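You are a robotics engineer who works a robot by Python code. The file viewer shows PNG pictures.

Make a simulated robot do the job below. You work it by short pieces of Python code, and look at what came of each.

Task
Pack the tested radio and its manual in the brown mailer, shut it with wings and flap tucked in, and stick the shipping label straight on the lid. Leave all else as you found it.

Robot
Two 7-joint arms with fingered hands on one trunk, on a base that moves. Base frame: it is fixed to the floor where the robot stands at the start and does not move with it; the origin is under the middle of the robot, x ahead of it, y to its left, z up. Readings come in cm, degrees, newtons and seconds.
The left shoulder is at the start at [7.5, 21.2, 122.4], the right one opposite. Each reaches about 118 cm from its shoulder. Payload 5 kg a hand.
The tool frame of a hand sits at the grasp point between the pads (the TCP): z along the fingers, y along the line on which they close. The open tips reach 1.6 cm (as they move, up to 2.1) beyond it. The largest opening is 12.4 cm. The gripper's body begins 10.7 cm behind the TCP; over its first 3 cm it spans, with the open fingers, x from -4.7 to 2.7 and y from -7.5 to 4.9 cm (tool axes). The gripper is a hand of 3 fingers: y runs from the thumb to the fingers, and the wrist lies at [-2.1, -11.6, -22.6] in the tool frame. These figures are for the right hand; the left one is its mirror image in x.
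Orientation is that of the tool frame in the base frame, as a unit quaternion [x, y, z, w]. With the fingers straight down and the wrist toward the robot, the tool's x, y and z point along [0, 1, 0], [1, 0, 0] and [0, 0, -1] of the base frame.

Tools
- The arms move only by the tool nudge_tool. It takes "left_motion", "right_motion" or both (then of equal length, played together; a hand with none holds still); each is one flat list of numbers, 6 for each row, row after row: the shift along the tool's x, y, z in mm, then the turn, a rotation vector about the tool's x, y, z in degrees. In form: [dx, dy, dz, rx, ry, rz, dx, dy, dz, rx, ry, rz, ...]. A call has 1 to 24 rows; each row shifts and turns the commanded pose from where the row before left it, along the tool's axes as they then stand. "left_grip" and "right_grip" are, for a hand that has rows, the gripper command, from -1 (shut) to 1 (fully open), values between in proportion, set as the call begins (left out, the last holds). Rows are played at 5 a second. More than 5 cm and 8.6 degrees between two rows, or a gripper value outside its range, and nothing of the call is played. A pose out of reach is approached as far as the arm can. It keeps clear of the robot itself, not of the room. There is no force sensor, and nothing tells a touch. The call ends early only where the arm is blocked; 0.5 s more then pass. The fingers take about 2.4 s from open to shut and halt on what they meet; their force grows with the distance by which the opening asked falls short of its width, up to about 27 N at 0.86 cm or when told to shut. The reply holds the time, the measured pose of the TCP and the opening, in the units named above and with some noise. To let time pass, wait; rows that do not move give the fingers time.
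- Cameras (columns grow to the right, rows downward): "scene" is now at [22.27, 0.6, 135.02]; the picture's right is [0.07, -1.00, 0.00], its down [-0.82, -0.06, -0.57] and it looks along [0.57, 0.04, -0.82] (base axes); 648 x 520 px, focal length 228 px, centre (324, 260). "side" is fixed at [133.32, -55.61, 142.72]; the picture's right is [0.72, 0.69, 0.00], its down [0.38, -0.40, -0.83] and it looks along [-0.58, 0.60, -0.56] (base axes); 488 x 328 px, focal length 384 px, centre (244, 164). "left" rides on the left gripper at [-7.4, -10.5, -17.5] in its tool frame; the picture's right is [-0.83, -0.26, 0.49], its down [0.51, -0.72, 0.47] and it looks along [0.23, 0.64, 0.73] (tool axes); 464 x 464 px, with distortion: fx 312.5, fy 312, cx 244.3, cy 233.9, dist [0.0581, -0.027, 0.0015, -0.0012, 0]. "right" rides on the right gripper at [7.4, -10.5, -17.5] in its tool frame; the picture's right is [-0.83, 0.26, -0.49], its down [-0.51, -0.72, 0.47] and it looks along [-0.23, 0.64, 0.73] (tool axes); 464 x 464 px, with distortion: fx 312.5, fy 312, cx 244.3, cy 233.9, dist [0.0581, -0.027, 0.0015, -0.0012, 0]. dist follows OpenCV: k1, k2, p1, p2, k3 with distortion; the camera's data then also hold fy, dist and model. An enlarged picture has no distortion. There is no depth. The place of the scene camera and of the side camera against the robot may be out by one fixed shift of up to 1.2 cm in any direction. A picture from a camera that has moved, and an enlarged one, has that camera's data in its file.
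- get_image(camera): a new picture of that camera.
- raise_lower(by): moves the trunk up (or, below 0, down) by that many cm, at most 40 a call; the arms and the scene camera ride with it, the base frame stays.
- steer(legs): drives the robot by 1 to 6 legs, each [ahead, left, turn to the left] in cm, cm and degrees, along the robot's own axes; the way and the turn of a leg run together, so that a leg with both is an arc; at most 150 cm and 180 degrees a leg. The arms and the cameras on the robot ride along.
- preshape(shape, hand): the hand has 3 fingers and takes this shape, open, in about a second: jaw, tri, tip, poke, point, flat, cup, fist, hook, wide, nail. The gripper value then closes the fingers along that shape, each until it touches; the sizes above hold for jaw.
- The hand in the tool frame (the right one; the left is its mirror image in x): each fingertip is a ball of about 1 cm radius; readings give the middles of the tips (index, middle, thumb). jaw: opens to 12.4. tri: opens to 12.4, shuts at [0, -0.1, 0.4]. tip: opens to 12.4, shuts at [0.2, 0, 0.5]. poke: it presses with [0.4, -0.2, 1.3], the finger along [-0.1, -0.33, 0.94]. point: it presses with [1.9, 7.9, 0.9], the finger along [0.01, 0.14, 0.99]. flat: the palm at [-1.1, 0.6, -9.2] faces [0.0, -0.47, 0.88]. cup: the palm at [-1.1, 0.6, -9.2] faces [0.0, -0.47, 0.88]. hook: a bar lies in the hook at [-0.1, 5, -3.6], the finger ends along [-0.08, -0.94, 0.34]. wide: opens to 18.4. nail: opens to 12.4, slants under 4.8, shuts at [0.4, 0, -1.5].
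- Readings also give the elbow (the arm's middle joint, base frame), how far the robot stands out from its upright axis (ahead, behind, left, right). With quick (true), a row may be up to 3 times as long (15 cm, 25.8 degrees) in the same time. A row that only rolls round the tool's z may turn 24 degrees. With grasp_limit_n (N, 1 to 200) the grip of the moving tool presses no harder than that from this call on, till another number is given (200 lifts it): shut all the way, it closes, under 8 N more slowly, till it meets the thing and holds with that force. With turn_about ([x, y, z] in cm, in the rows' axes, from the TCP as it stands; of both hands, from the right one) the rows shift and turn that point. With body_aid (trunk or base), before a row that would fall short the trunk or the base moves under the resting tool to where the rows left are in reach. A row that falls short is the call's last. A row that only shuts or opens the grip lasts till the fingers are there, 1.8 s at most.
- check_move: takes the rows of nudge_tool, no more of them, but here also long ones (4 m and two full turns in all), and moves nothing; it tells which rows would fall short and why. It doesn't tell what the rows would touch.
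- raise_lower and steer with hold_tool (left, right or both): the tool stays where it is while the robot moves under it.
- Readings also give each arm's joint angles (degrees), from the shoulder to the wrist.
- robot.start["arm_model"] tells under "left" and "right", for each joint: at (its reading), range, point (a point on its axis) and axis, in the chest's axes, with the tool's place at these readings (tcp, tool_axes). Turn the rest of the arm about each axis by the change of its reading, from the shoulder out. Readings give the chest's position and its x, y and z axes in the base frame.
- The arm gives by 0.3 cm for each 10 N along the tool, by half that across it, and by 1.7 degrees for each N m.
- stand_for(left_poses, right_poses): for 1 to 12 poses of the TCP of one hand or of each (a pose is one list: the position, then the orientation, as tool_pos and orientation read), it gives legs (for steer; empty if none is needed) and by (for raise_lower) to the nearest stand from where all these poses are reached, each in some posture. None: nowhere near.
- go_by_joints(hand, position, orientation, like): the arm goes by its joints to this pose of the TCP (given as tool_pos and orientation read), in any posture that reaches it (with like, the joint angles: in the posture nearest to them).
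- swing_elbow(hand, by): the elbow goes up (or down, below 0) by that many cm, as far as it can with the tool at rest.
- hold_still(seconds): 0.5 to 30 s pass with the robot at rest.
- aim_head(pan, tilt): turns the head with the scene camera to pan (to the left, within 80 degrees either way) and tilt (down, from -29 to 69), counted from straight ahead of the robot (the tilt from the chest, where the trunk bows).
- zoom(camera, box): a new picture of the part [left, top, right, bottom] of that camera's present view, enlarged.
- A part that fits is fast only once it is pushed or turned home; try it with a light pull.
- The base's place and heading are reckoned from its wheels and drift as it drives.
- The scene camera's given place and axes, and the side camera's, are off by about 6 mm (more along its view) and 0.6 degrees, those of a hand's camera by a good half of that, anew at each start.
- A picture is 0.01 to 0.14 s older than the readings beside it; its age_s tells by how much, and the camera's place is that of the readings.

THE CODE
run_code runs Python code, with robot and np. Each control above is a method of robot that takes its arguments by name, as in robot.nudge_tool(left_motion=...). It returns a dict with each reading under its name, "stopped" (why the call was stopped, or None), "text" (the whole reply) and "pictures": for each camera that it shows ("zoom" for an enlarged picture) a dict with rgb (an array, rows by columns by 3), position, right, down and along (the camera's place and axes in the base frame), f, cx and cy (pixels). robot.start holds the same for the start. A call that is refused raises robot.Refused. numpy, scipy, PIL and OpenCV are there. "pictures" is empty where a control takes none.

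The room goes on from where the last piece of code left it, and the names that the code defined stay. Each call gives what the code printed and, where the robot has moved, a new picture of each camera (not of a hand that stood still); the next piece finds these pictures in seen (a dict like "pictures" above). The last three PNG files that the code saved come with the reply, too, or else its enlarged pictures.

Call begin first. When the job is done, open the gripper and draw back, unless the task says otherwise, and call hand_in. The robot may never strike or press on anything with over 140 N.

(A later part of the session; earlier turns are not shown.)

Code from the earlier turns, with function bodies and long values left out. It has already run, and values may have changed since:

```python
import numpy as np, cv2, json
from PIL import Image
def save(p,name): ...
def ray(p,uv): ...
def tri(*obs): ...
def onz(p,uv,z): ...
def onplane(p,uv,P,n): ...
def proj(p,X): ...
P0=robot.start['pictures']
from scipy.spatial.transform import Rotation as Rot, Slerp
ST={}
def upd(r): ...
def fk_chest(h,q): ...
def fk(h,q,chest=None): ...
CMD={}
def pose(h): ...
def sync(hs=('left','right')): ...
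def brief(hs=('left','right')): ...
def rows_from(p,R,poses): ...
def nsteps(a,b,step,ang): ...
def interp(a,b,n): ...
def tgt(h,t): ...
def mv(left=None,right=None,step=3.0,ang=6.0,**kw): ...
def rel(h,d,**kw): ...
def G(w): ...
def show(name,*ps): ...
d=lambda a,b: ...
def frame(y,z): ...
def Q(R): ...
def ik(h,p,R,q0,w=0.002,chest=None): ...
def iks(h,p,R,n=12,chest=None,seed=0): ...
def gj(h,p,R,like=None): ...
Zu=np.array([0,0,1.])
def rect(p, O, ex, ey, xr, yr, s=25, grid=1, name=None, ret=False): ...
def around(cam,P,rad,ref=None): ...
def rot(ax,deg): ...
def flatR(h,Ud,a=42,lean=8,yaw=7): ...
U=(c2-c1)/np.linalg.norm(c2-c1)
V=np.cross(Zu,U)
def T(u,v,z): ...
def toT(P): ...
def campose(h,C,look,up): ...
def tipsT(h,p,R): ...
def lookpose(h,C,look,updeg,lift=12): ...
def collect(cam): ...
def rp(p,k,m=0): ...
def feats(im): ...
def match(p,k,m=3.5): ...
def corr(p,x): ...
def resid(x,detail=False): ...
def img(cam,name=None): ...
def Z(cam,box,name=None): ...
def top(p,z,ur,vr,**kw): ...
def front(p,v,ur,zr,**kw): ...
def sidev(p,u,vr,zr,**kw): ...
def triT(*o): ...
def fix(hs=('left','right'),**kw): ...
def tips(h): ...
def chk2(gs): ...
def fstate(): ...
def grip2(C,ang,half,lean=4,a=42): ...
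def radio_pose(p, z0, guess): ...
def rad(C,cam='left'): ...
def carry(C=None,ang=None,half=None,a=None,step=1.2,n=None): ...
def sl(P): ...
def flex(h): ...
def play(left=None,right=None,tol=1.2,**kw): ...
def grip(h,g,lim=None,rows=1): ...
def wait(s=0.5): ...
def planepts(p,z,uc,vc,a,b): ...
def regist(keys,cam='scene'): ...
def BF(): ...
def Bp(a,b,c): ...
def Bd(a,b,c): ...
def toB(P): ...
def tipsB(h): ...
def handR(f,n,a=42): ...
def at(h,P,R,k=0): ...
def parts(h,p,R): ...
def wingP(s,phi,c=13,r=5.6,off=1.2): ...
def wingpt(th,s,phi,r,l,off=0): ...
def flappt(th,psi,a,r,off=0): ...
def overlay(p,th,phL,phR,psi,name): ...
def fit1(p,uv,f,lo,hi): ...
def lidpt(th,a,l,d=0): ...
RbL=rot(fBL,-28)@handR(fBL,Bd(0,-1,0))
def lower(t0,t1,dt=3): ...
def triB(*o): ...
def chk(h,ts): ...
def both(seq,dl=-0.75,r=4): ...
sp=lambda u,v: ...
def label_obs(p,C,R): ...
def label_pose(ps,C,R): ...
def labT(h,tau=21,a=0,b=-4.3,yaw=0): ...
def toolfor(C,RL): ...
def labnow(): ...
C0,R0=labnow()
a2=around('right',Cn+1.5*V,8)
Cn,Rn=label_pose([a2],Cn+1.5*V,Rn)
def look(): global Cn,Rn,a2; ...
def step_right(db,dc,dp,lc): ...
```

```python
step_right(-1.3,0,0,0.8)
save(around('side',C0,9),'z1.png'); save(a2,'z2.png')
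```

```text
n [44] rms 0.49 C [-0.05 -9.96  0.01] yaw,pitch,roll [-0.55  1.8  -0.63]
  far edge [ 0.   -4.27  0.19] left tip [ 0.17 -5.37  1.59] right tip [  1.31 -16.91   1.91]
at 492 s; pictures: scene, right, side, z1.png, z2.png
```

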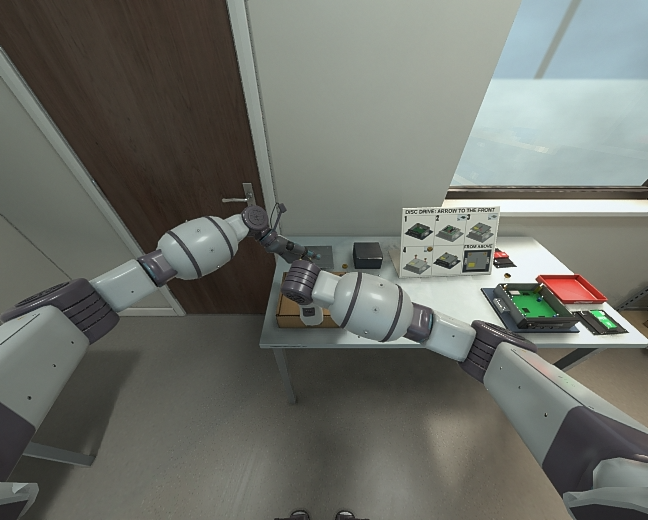

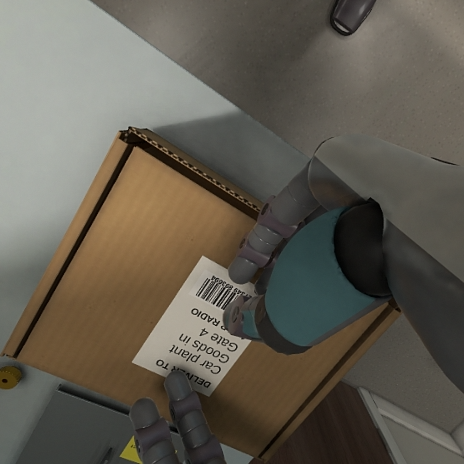

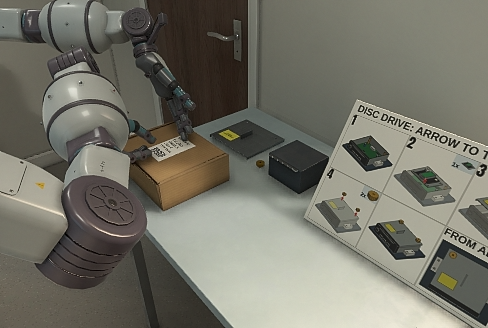

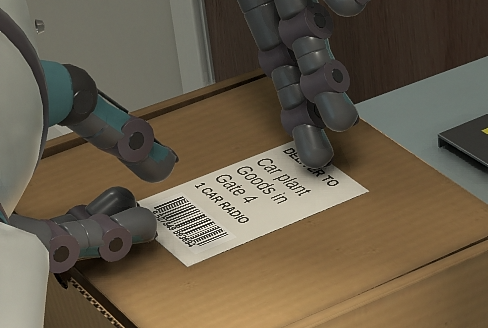

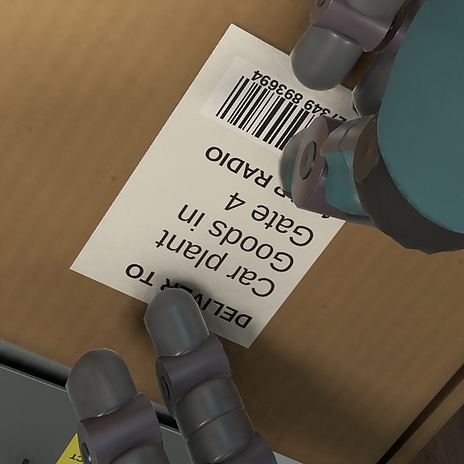

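```python
flex('left')
mv(right=(CMD['right'][0]+Bd(0,-1,0)*2+2.5*Zu,None),step=0.6,show=False)
mv(right=(T(40,6,106),None),step=2.5,show=False); mv(right=(T(62,8,112),None),show=False)
mv(left=at('left',Bp(0,-5.75,4),RbL,1),step=0.4,show=False); mv(left=at('left',Bp(-16,-6,10),RbL,1),show=False); wait(1)
sB=around('scene',Bp(0,-10,0),15); Cn,Rn=label_pose([sB],Bp(0,-10,0.1),BF())
rect(sB,Bp(0,0,0.1),Bd(1,0,0),Bd(0,1,0),(-15,15),(-22,2),s=32,name='z1.png'); save(sB,'z2.png')
```

```text
left tips [[20.31, 20.18, 92.65], [18.56, 19.48, 89.89], [19.79, 21.73, 99.12]] tcp err [0.12 0.14 0.44] rot [ 1.6 -0.   0.2] w 0.0
n [177] rms 0.26 C [ 0.1  -9.91 -0.06] yaw,pitch,roll [ 0.01  1.92 -0.  ]
at 504 s; pictures: scene, right, left, side, z1.png, z2.png
```

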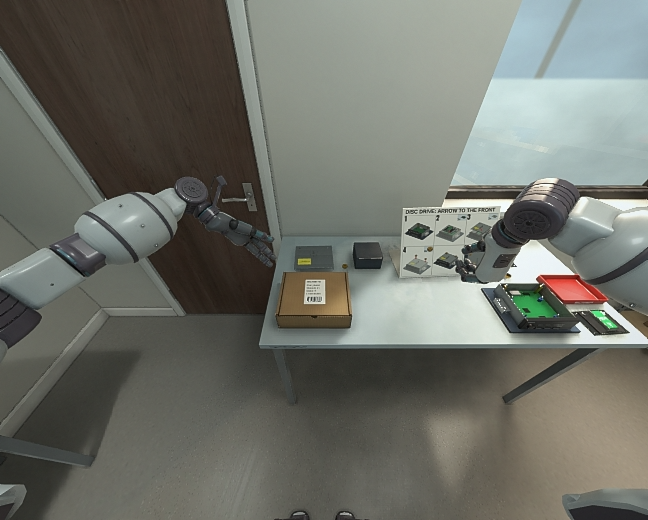

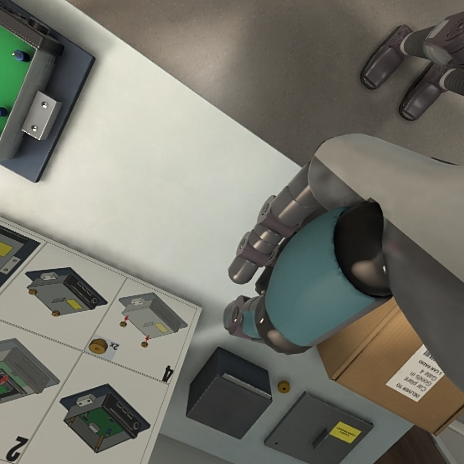

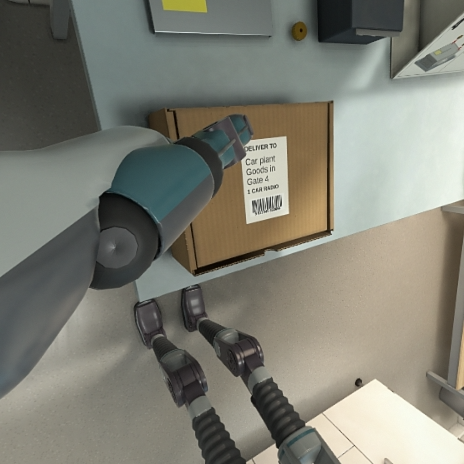

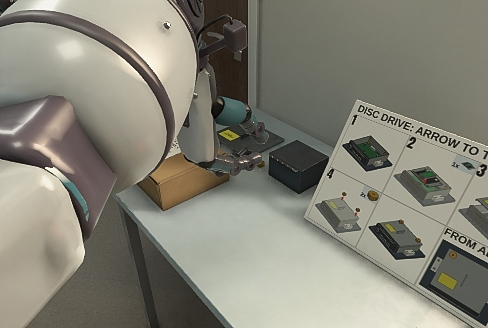

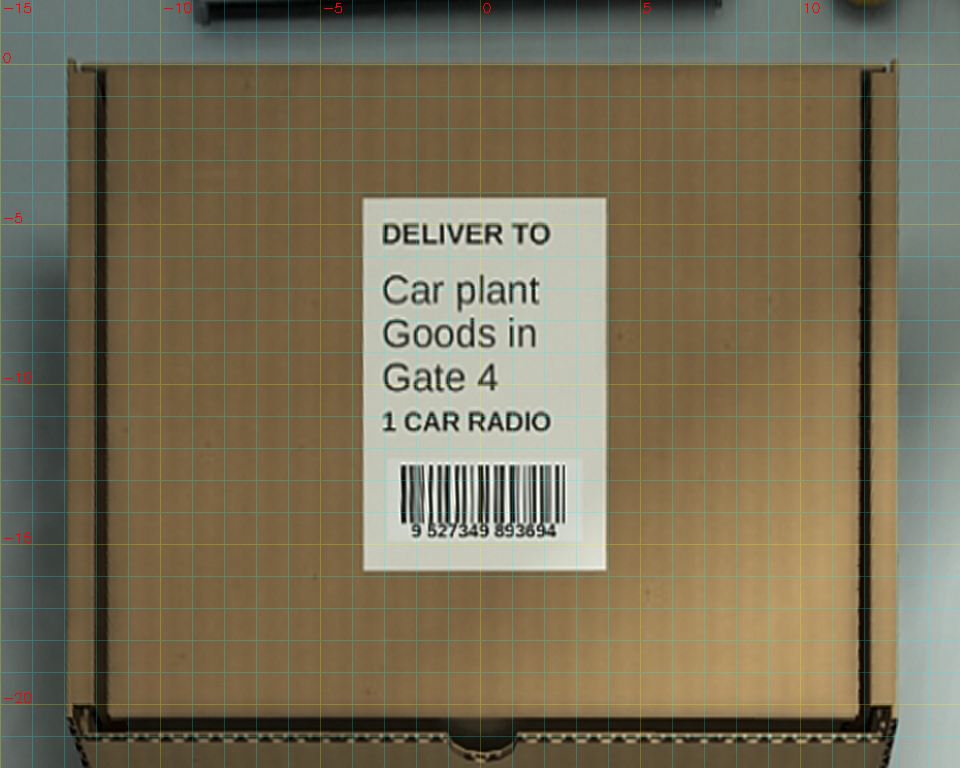

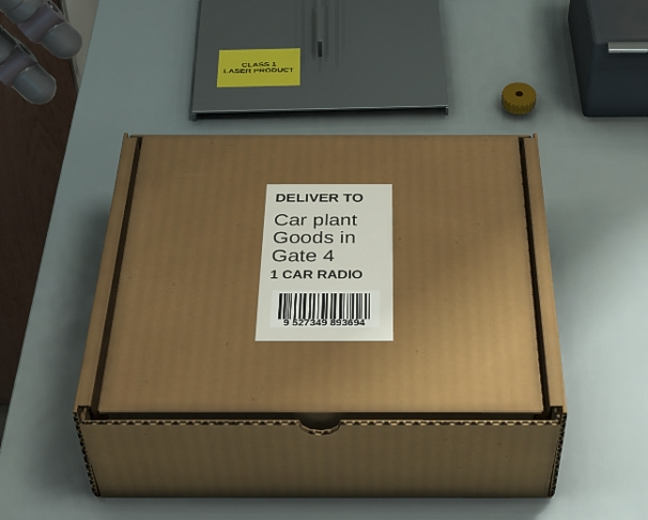

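```python
save(around('scene',Bp(11,-20,-2),6),'z1.png')
sync('left')
def lidc(b): return 0.45+0.032*(b+5.4)   # lid top in the left hand's readings
mv(left=at('left',Bp(0,-10,5),RbL,1),show=False); fix('left',show=False)
def press(a,b,over=1.3,t=1.0):
    c=lidc(b)+1.0
    mv(left=at('left',Bp(a,b,c+1.2),RbL,1),step=1.2,show=False)
    mv(left=at('left',Bp(a,b,c-over),RbL,1),step=0.3,show=False,tol=2); wait(t)
    p,R=pose('left'); print((a,b),tipsB('left')[1],'rot',round(np.degrees(Rot.from_matrix(R@CMD['left'][1].T).magnitude()),1))
    mv(left=at('left',Bp(a,b,c+1.2),RbL,1),step=0.6,show=False)
press(0,-10,t=1.5)
press(0,-14)
sB=around('scene',Bp(0,-10,0),15); save(sB,'z2.png')
```

```text
(0, -10) [ 0.07 -9.52  1.34] rot 2.7
(0, -14) [ -0.02 -14.     1.13] rot 2.6
at 522 s; pictures: scene, left, side, z1.png, z2.png
```

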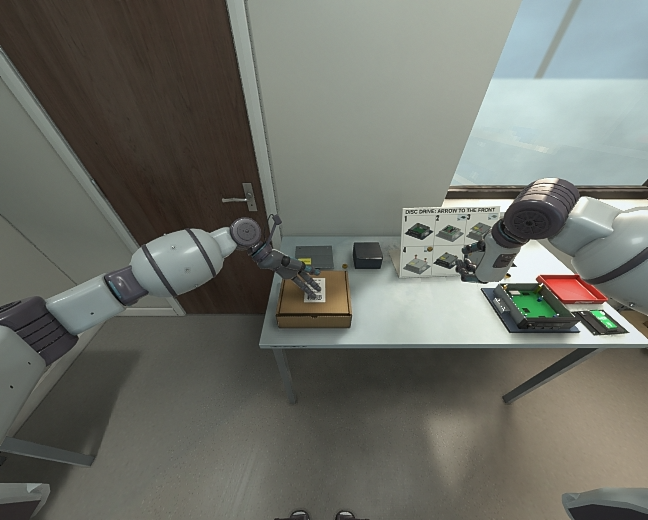

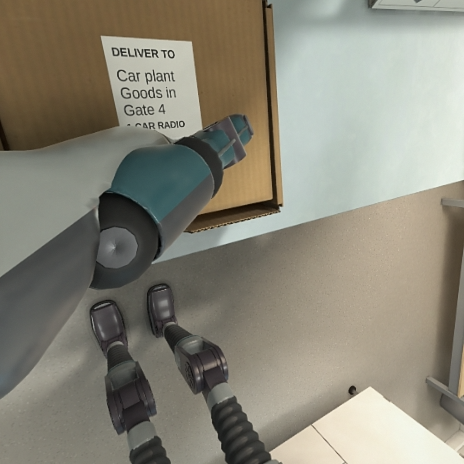

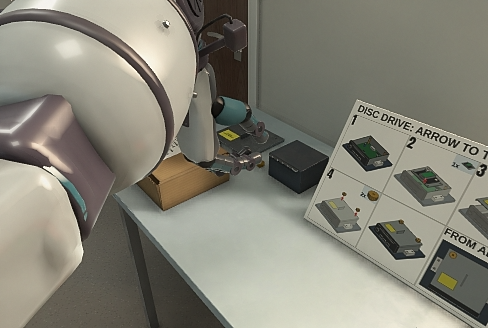

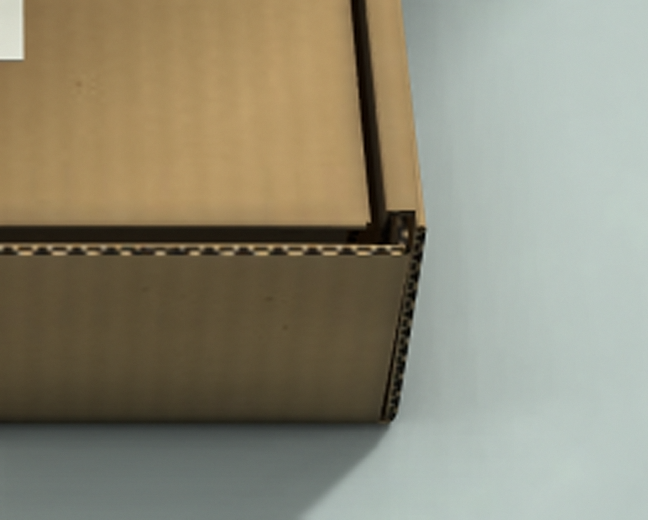

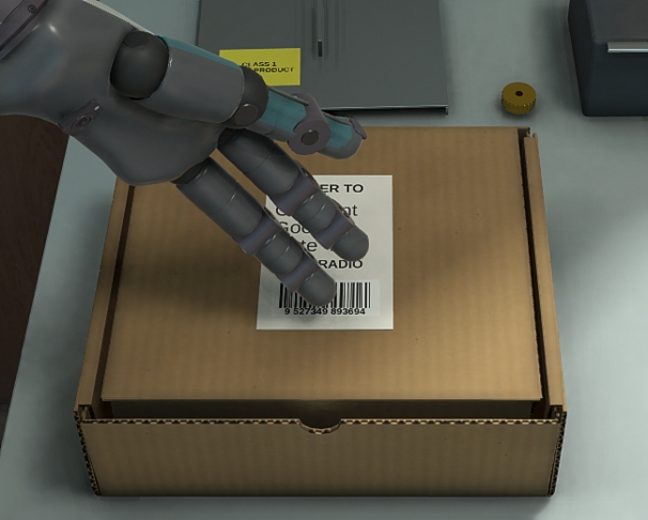

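```python
for a,b in((-2.6,-13.8),(2.6,-13.8),(2.6,-9.5),(2.6,-5.2),(0,-5.2),(-2.6,-5.2),(-2.6,-9.5)):
    press(a,b,over=1.15,t=0.8)
mv(left=at('left',Bp(-3,-9,6),RbL,1),show=False); mv(left=at('left',Bp(-18,-4,10),RbL,1),show=False); wait()
sB=around('scene',Bp(0,-10,0),15); Cn,Rn=label_pose([sB],Bp(0,-10,0.1),BF())
rect(sB,Bp(0,0,0.1),Bd(1,0,0),Bd(0,1,0),(-15,15),(-22,2),s=32,name='z1.png'); save(around('left',Bp(0,-10,0),16),'z2.png')
```

```text
(-2.6, -13.8) [ -2.49 -13.9    1.15] rot 2.4
(2.6, -13.8) [  2.64 -14.01   1.25] rot 1.6
(2.6, -9.5) [ 2.78 -9.52  1.24] rot 2.4
(2.6, -5.2) [ 2.79 -5.36  1.4 ] rot 1.9
(0, -5.2) [ 0.15 -5.    1.44] rot 1.8
(-2.6, -5.2) [-2.36 -5.15  1.42] rot 2.0
(-2.6, -9.5) [-2.26 -9.58  1.31] rot 1.7
n [193] rms 0.25 C [ 0.14 -9.19 -0.04] yaw,pitch,roll [0.04 1.79 0.14]
at 563 s; pictures: scene, left, side, z1.png, z2.png
```

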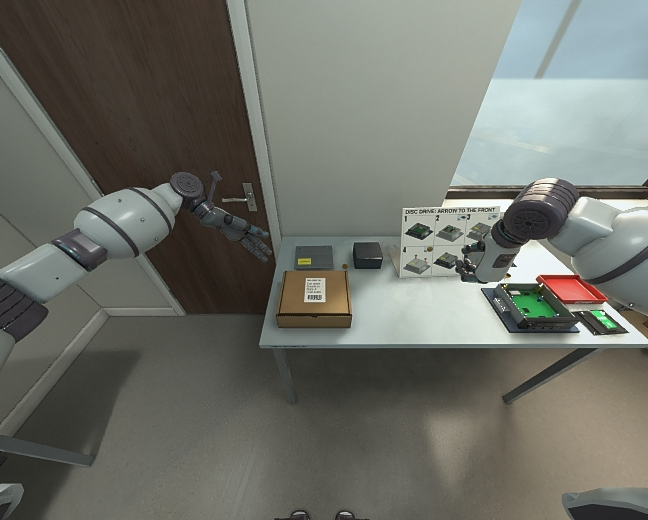

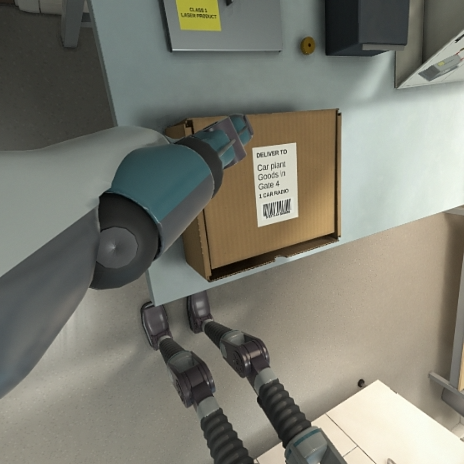

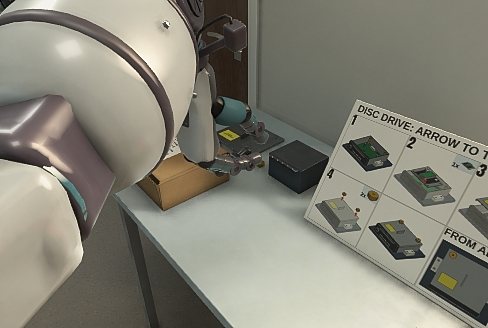

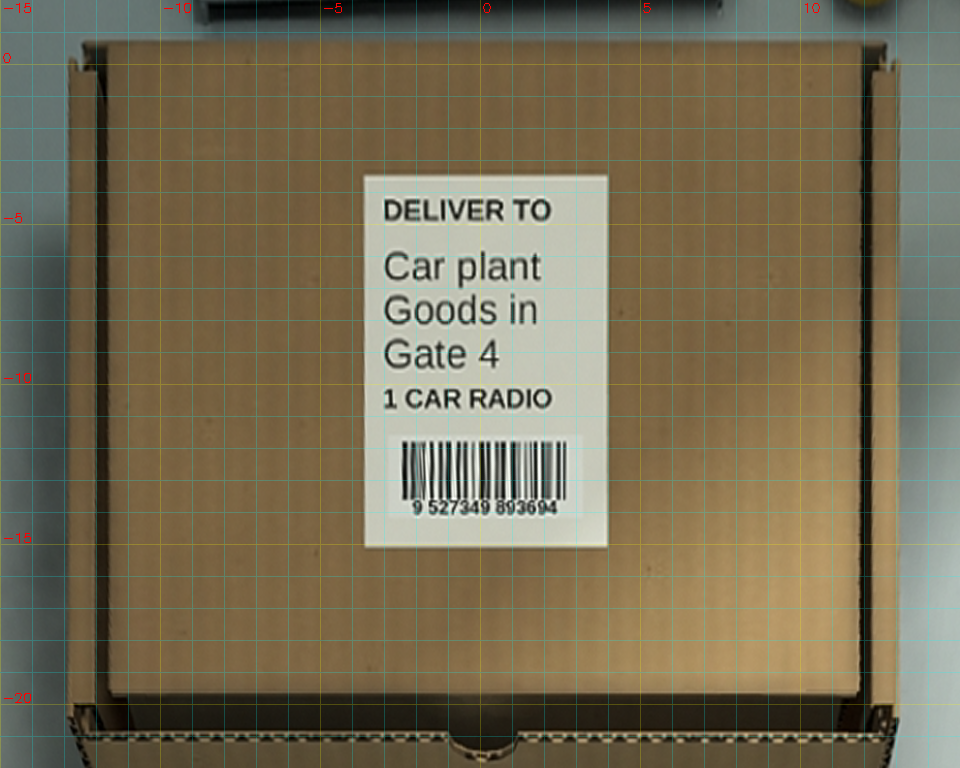

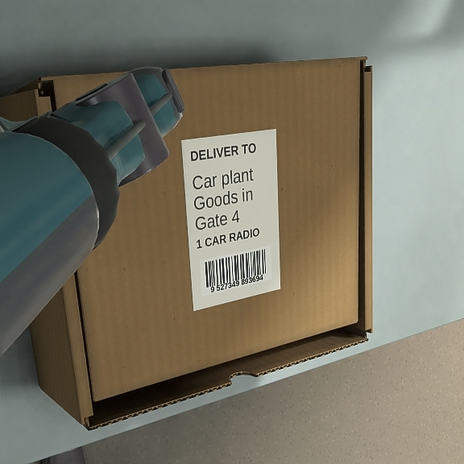

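```python
c=lidc(-9)+1.0
mv(left=at('left',Bp(-1,-9,5),RbL,1),show=False); fix('left',show=False)
mv(left=at('left',Bp(-1,-9,c-0.5),RbL,1),step=0.4,show=False); wait(); print(tipsB('left')[1])
mv(left=at('left',Bp(1.2,-9,c-0.5),RbL,1),step=0.25,show=False); wait(); flex('left'); print(tipsB('left')[1])
mv(left=at('left',Bp(1.0,-9,c+2),RbL,1),step=0.5,show=False); mv(left=at('left',Bp(-12,2,9),RbL,1),show=False); wait()
sB=around('scene',Bp(0,-10,0),15); Cn,Rn=label_pose([sB],Bp(0,-10,0.1),BF())
rect(sB,Bp(0,0,0.1),Bd(1,0,0),Bd(0,1,0),(-15,15),(-22,2),s=32,name='z1.png')
```

```text
[-0.81 -9.06  1.26]
left tips [[21.5, 16.88, 92.54], [19.45, 16.66, 89.69], [20.96, 18.38, 99.04]] tcp err [0.11 0.02 0.3 ] rot [1.8 0.4 0.4] w 0.0
[ 1.04 -8.2   1.39]
n [206] rms 0.27 C [ 0.11 -9.12 -0.13] yaw,pitch,roll [0.01 1.91 0.16]
at 576 s; pictures: scene, left, side, z1.png
```

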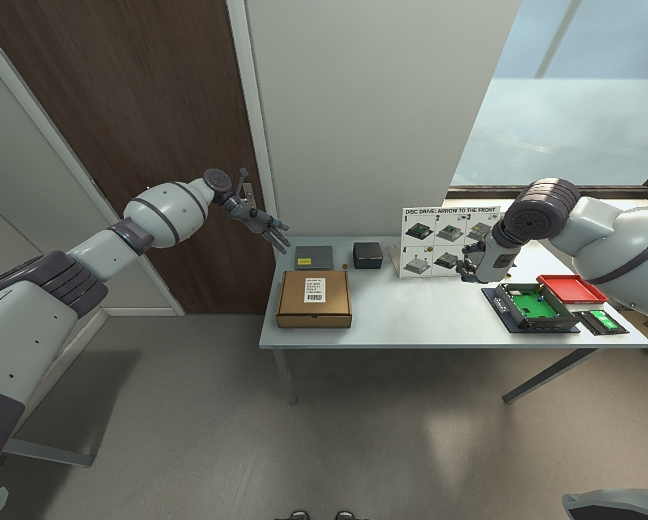

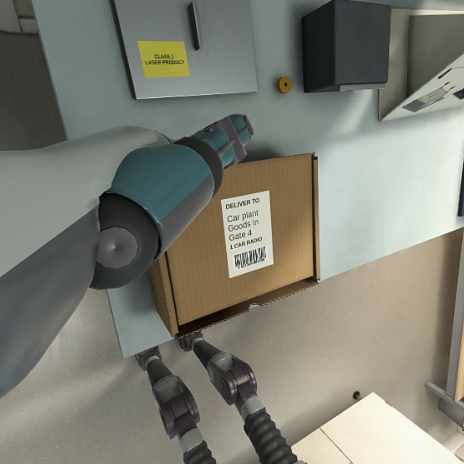

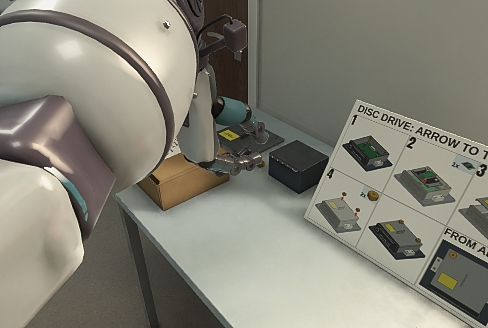

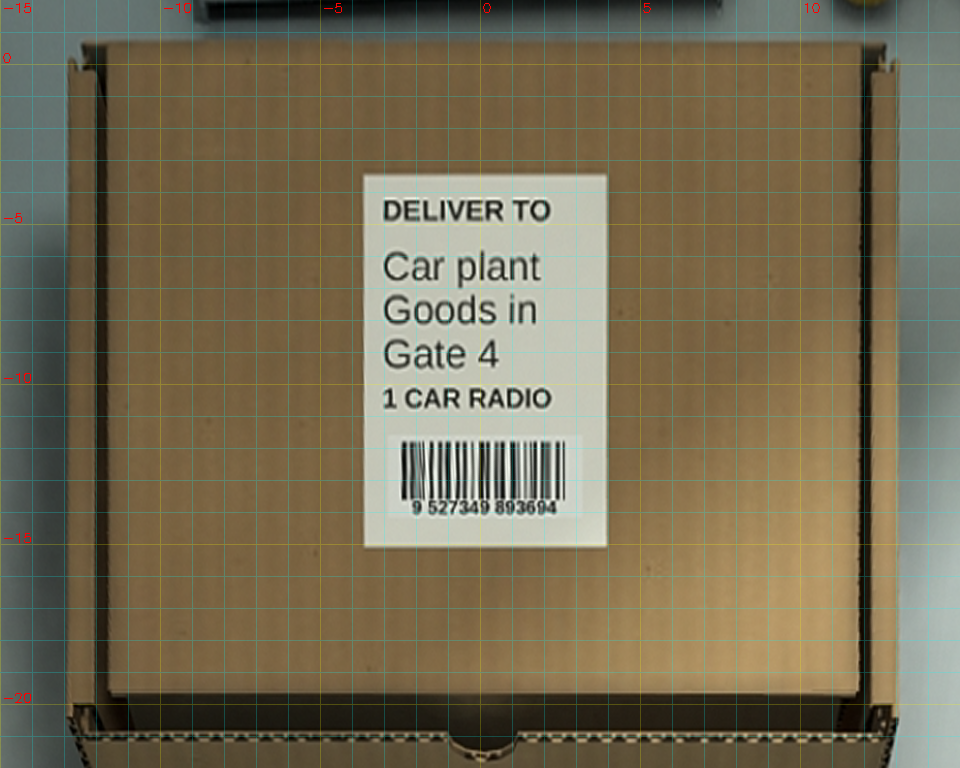

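```python
sync(); grip('right',G(0.4)); wait(); FJ=np.array(ST['right_fingertips'])
Rq=rot(Zu,18)@rot(U,-22)@frame(-Zu,V)
def atJ(P): return (np.array(P)-Rq@FJ[2],Rq)
print((FJ-FJ[2])@Rq.T@BF())
ts=[atJ(Bp(26,-22,14)),atJ(Bp(6,-26,8)),atJ(Bp(4,-24.5,-1.6)),atJ(Bp(4,-21.2,-1.6))]
assert chk('right',ts)
mv(right=ts[0],show=False); mv(right=ts[1],show=False); mv(right=ts[2],step=1.5,show=False)
mv(left=at('left',Bp(3,3.6,5),RbL,1),show=False); mv(left=at('left',Bp(3,3.4,-1.4),RbL,1),step=1.2,show=False); fix(show=False)
mv(left=at('left',Bp(3,2.3,-1.4),RbL,1),right=atJ(Bp(4,-22.8,-1.6)),step=0.4,show=False); wait(); print(tipsB('left'),tipsB('right'))
save(around('side',Bp(3,-10,-2),16),'z1.png'); save(around('right',Bp(5,-14,0),14),'z2.png')
```

```text
right w 0.43 [[0.77, 1.16, 0.52], [-1.62, 1.14, 0.55], [0.06, -1.29, 0.28]] None
[[ 0.88660036 -0.44880853 -2.36150603]
 [-1.40280171 -1.13582003 -2.35420055]
 [ 0.          0.          0.        ]]
every row is in reach
[[ 5.09  2.57  1.44]
 [ 3.14  2.26 -1.59]
 [ 4.58  4.74  7.77]] [[  5.14 -23.24  -4.05]
 [  2.86 -23.94  -4.04]
 [  4.26 -22.81  -1.69]]
at 592 s; pictures: scene, right, left, side, z1.png, z2.png
```

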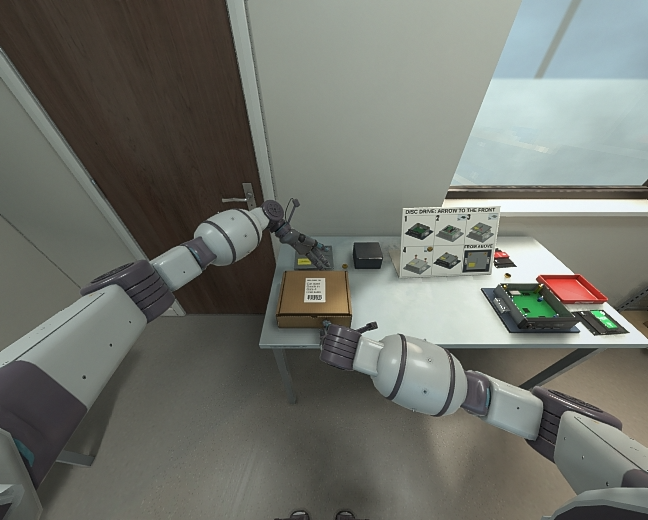

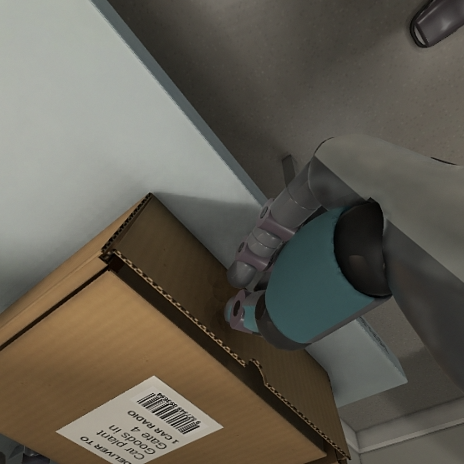

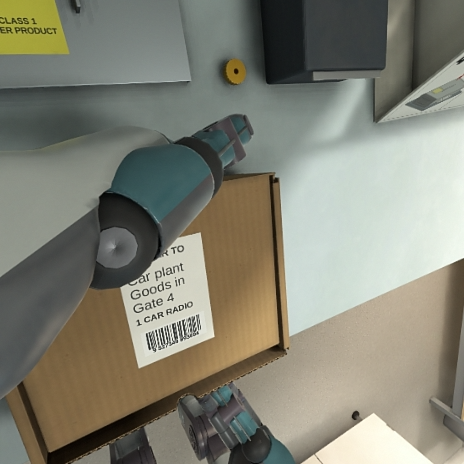

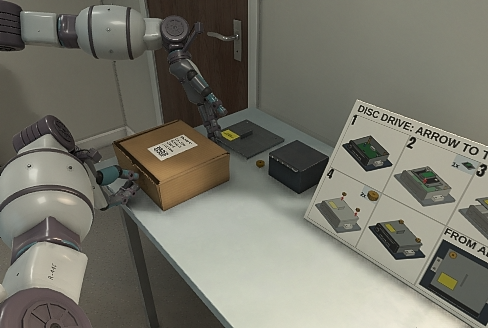

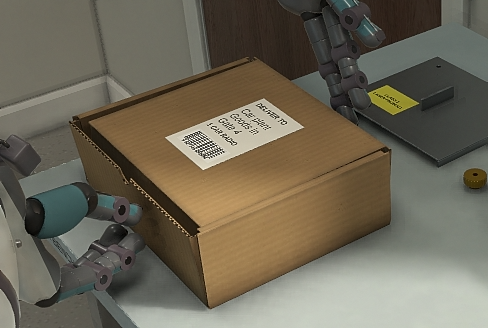

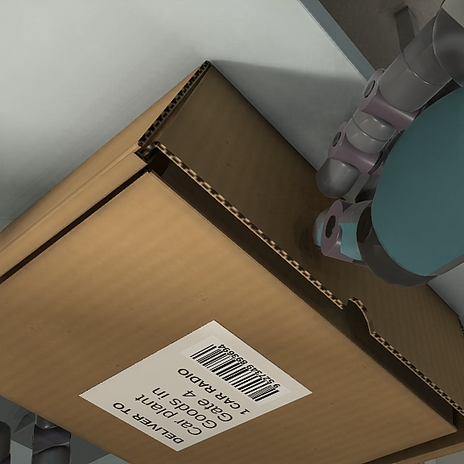

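```python
ims=[]
for bl,br in((1.0,-21.6),(0.5,-21.2)):
    mv(left=at('left',Bp(3,bl,-1.4),RbL,1),right=atJ(Bp(4,br,-1.6)),step=0.15,show=False); wait(); flex('left'); flex('right'); print(tipsB('left')[1],tipsB('right')[2])
    ims.append(around('side',Bp(3,-10,-2),16)['rgb'])
Image.fromarray(np.hstack(ims)).save('z1.png'); save(around('right',Bp(5,-14,0),14),'z2.png')
```

```text
left tips [[23.3, 26.79, 89.68], [21.39, 26.14, 86.87], [22.79, 28.41, 96.2]] tcp err [ 0.08  0.09 -0.07] rot [ 0.4  0.3 -0.4] w 0.0
right tips [[23.51, 2.58, 84.25], [21.23, 1.87, 84.26], [22.58, 2.95, 86.55]] tcp err [ 0.11 -0.26 -0.09] rot [0.1 0.2 0.3] w 0.37
[ 3.05  1.27 -1.43] [  4.06 -21.94  -1.75]
left tips [[23.1, 26.38, 89.9], [21.24, 25.87, 86.95], [22.67, 28.04, 96.31]] tcp err [-0.01  0.2  -0.07] rot [ 1.   0.5 -0.2] w 0.0
right tips [[23.59, 2.75, 84.3], [21.31, 2.02, 84.31], [22.64, 3.15, 86.51]] tcp err [ 0.19 -0.5  -0.04] rot [0.  0.2 0.5] w 0.13
[ 2.89  1.   -1.35] [  4.12 -21.73  -1.79]
at 596 s; pictures: scene, right, left, side, z1.png, z2.png
```

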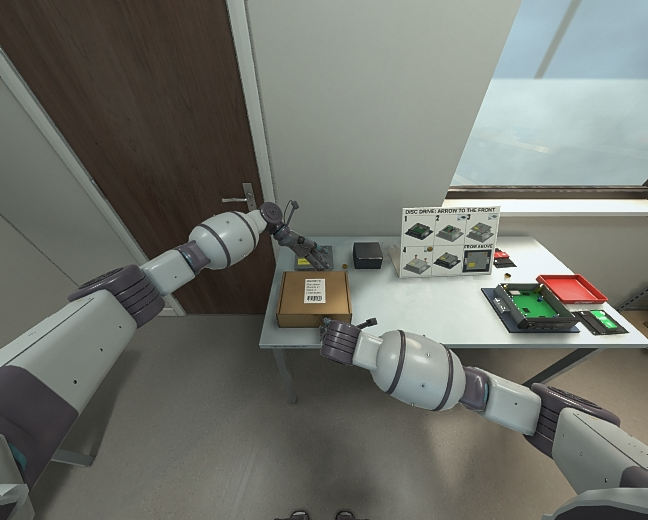

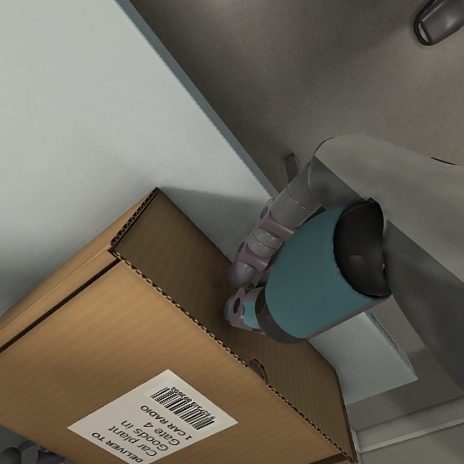

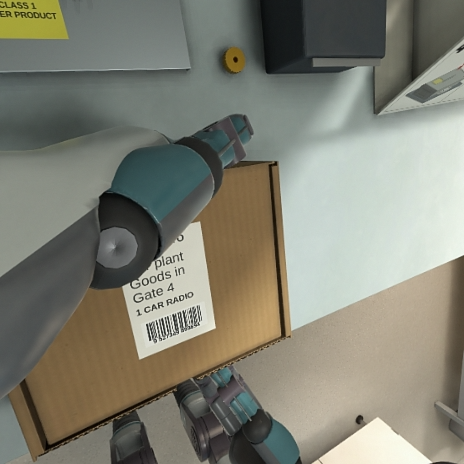

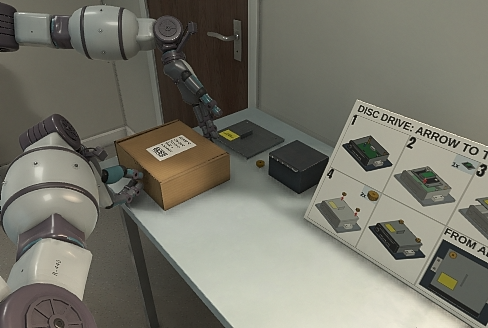

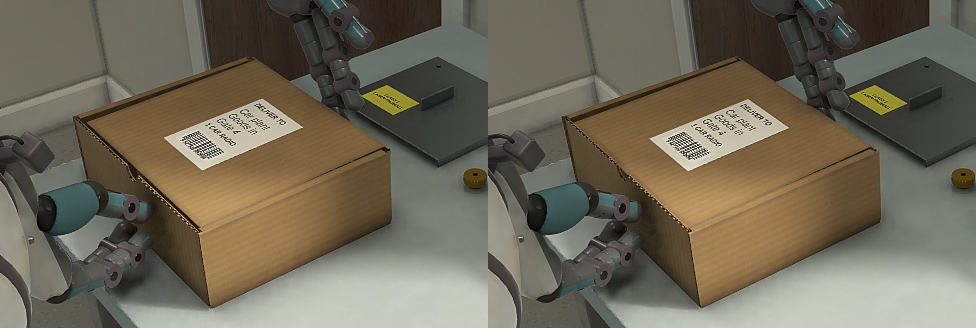

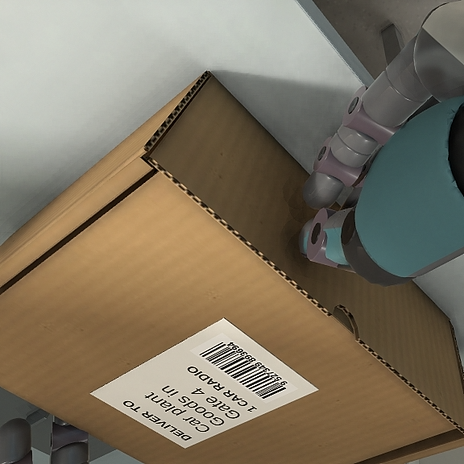

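```python
mv(left=at('left',Bp(3,3.2,-1.4),RbL,1),right=atJ(Bp(4,-24.5,-1.6)),step=0.3,show=False)
mv(left=at('left',Bp(3,3.4,8),RbL,1),right=atJ(Bp(6,-26,8)),step=1.5,show=False)
mv(left=at('left',Bp(-28,-14,20),RbL,1),right=atJ(Bp(36,-18,22)),show=False); wait(1)
sA=around('scene',Bp(0,-10,0),15); wait(25)
sB=around('scene',Bp(0,-10,0),15); Cn,Rn=label_pose([sB],Bp(0,-10,0.1),BF())
rect(sB,Bp(0,0,0.1),Bd(1,0,0),Bd(0,1,0),(-15,15),(-22,2),s=32,name='z1.png'); Image.fromarray(np.hstack([sA['rgb'],sB['rgb']])).save('z2.png'); save(around('left',Bp(0,-10,0),17),'z3.png')
```

```text
n [208] rms 0.26 C [ 0.09 -9.52 -0.09] yaw,pitch,roll [0.48 1.77 0.09]
at 630 s; pictures: scene, right, left, side, z1.png, z2.png, z3.png
```

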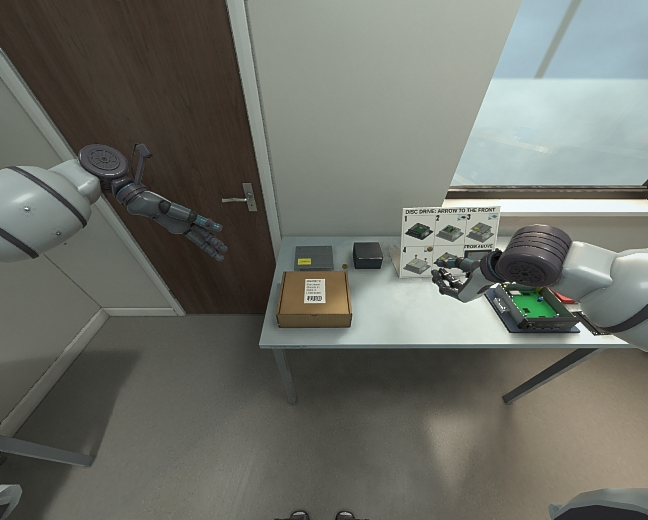

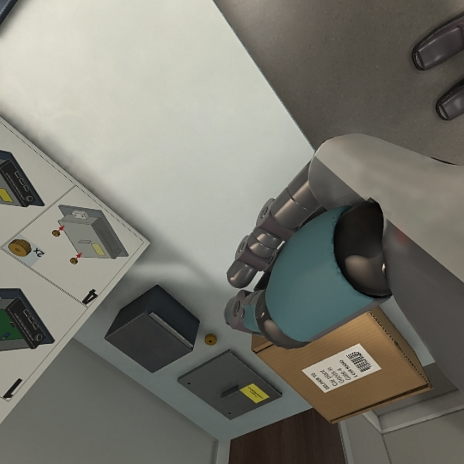

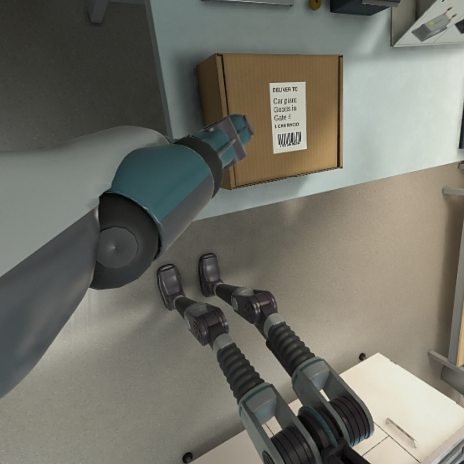

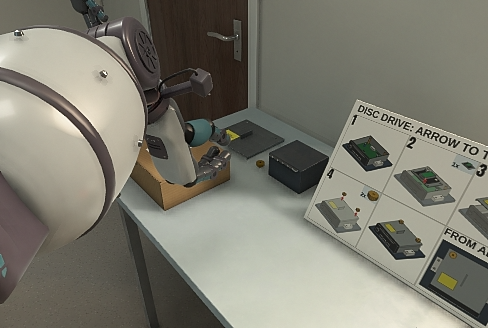

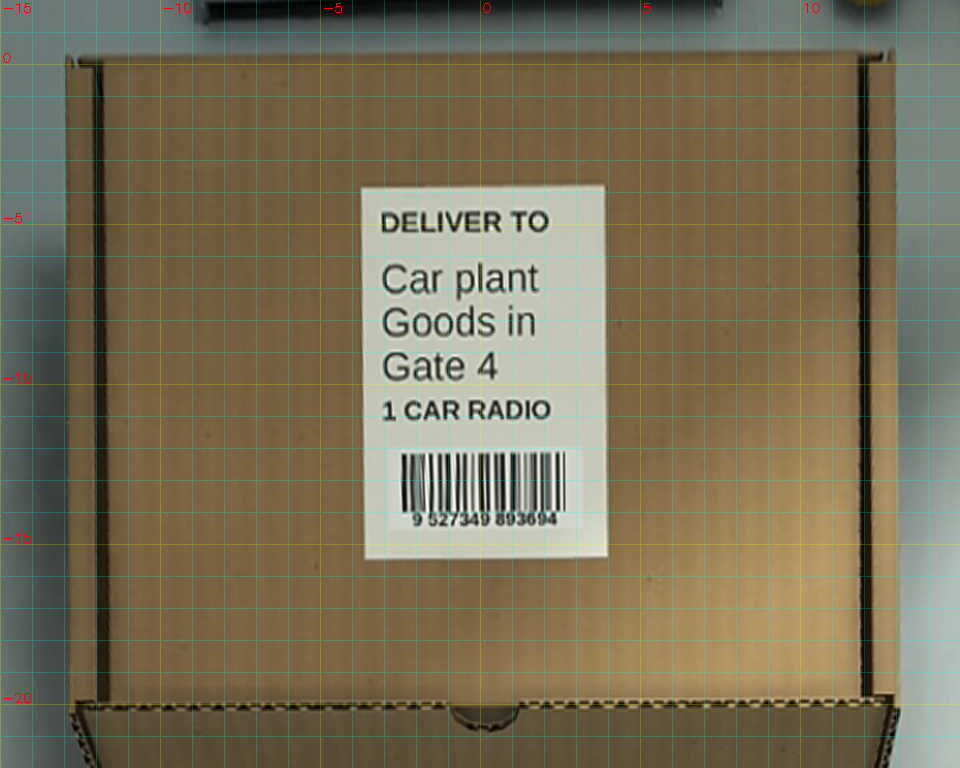

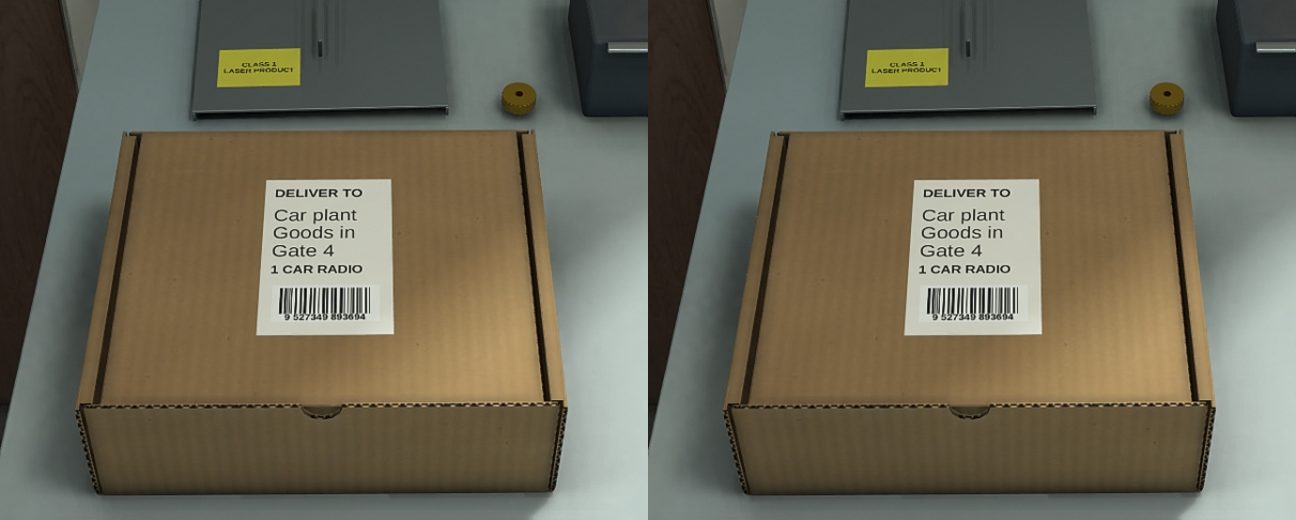

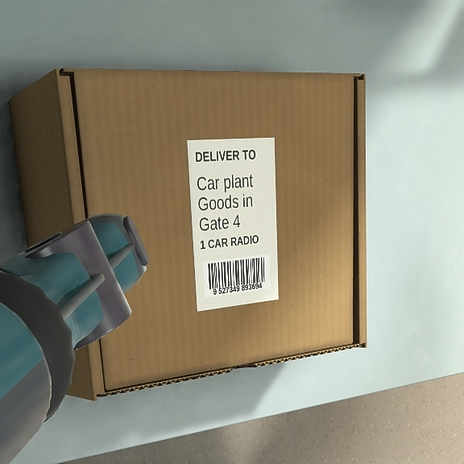

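```python
grip('right',1,200); upd(robot.preshape(shape='jaw',hand='left'))
r=upd(robot.steer(legs=[[-25,12,0]])); wait(1); sync(); brief()
e=robot.get_image(camera='side')['pictures']['side']['rgb']
Image.fromarray(np.hstack([P0['side']['rgb'],e])).resize((1464,492)).save('z1.png')
```

```text
right w 12.37 [[0.95, 7.11, 0.37], [-1.61, 7.15, 0.44], [0.0, -7.17, 0.24]] None
left pos [ 14.22 -35.67 119.28] err [0. 0. 0.] [0. 0. 0.] w 12.1 q [70.8, 64.9, -57.0, 91.5, 123.2, -95.4, 51.6] elb [-22.26, -63.01, 128.68]
right pos [ 78.62 -42.34 108.93] err [0. 0. 0.] [0. 0. 0.] w 12.37 q [44.7, 78.4, -45.9, 131.4, 59.7, -63.4, -144.3] elb [105.0, -95.34, 129.2]
 t 637.4 stopped None chest [36.4, -95.79, 137.66]
at 637 s; pictures: scene, right, left, side, z1.png
```

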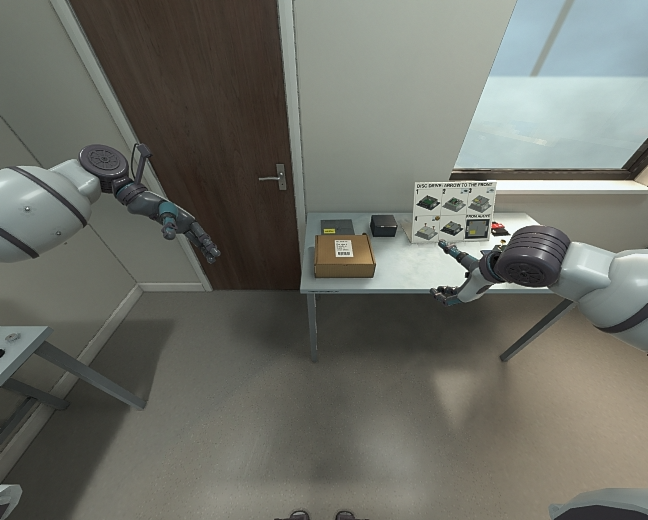

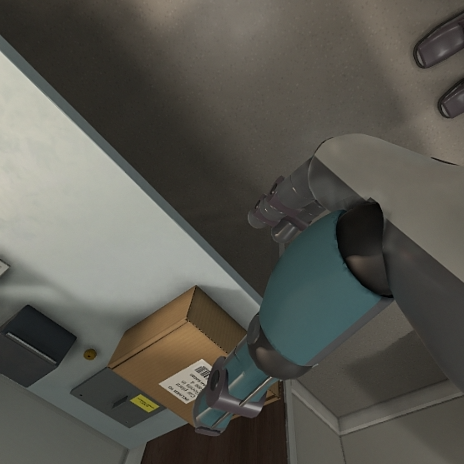

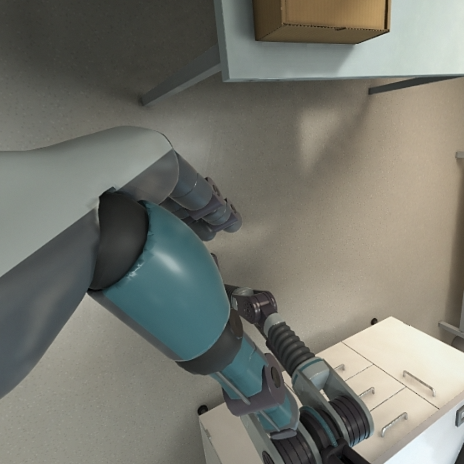

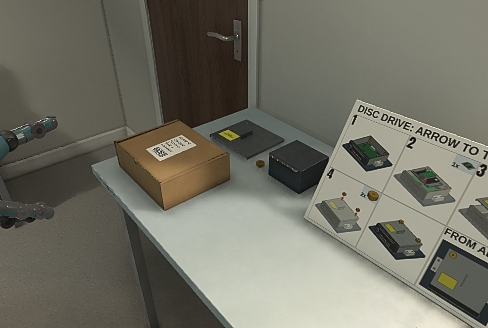

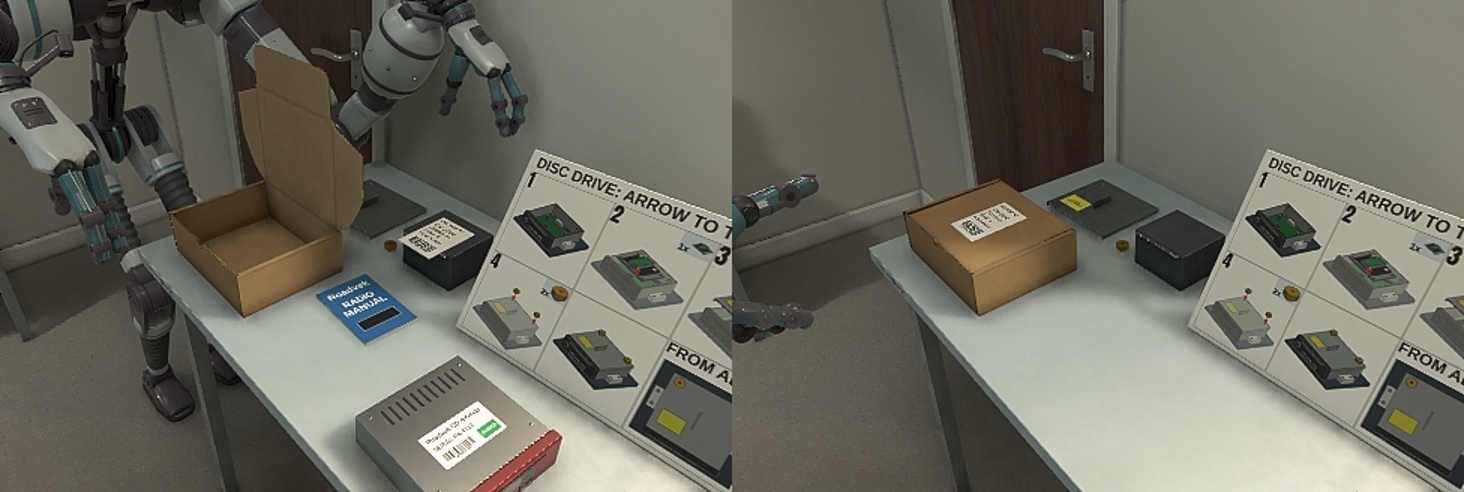

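Request:
hand_in()

```text
Handed in.
```

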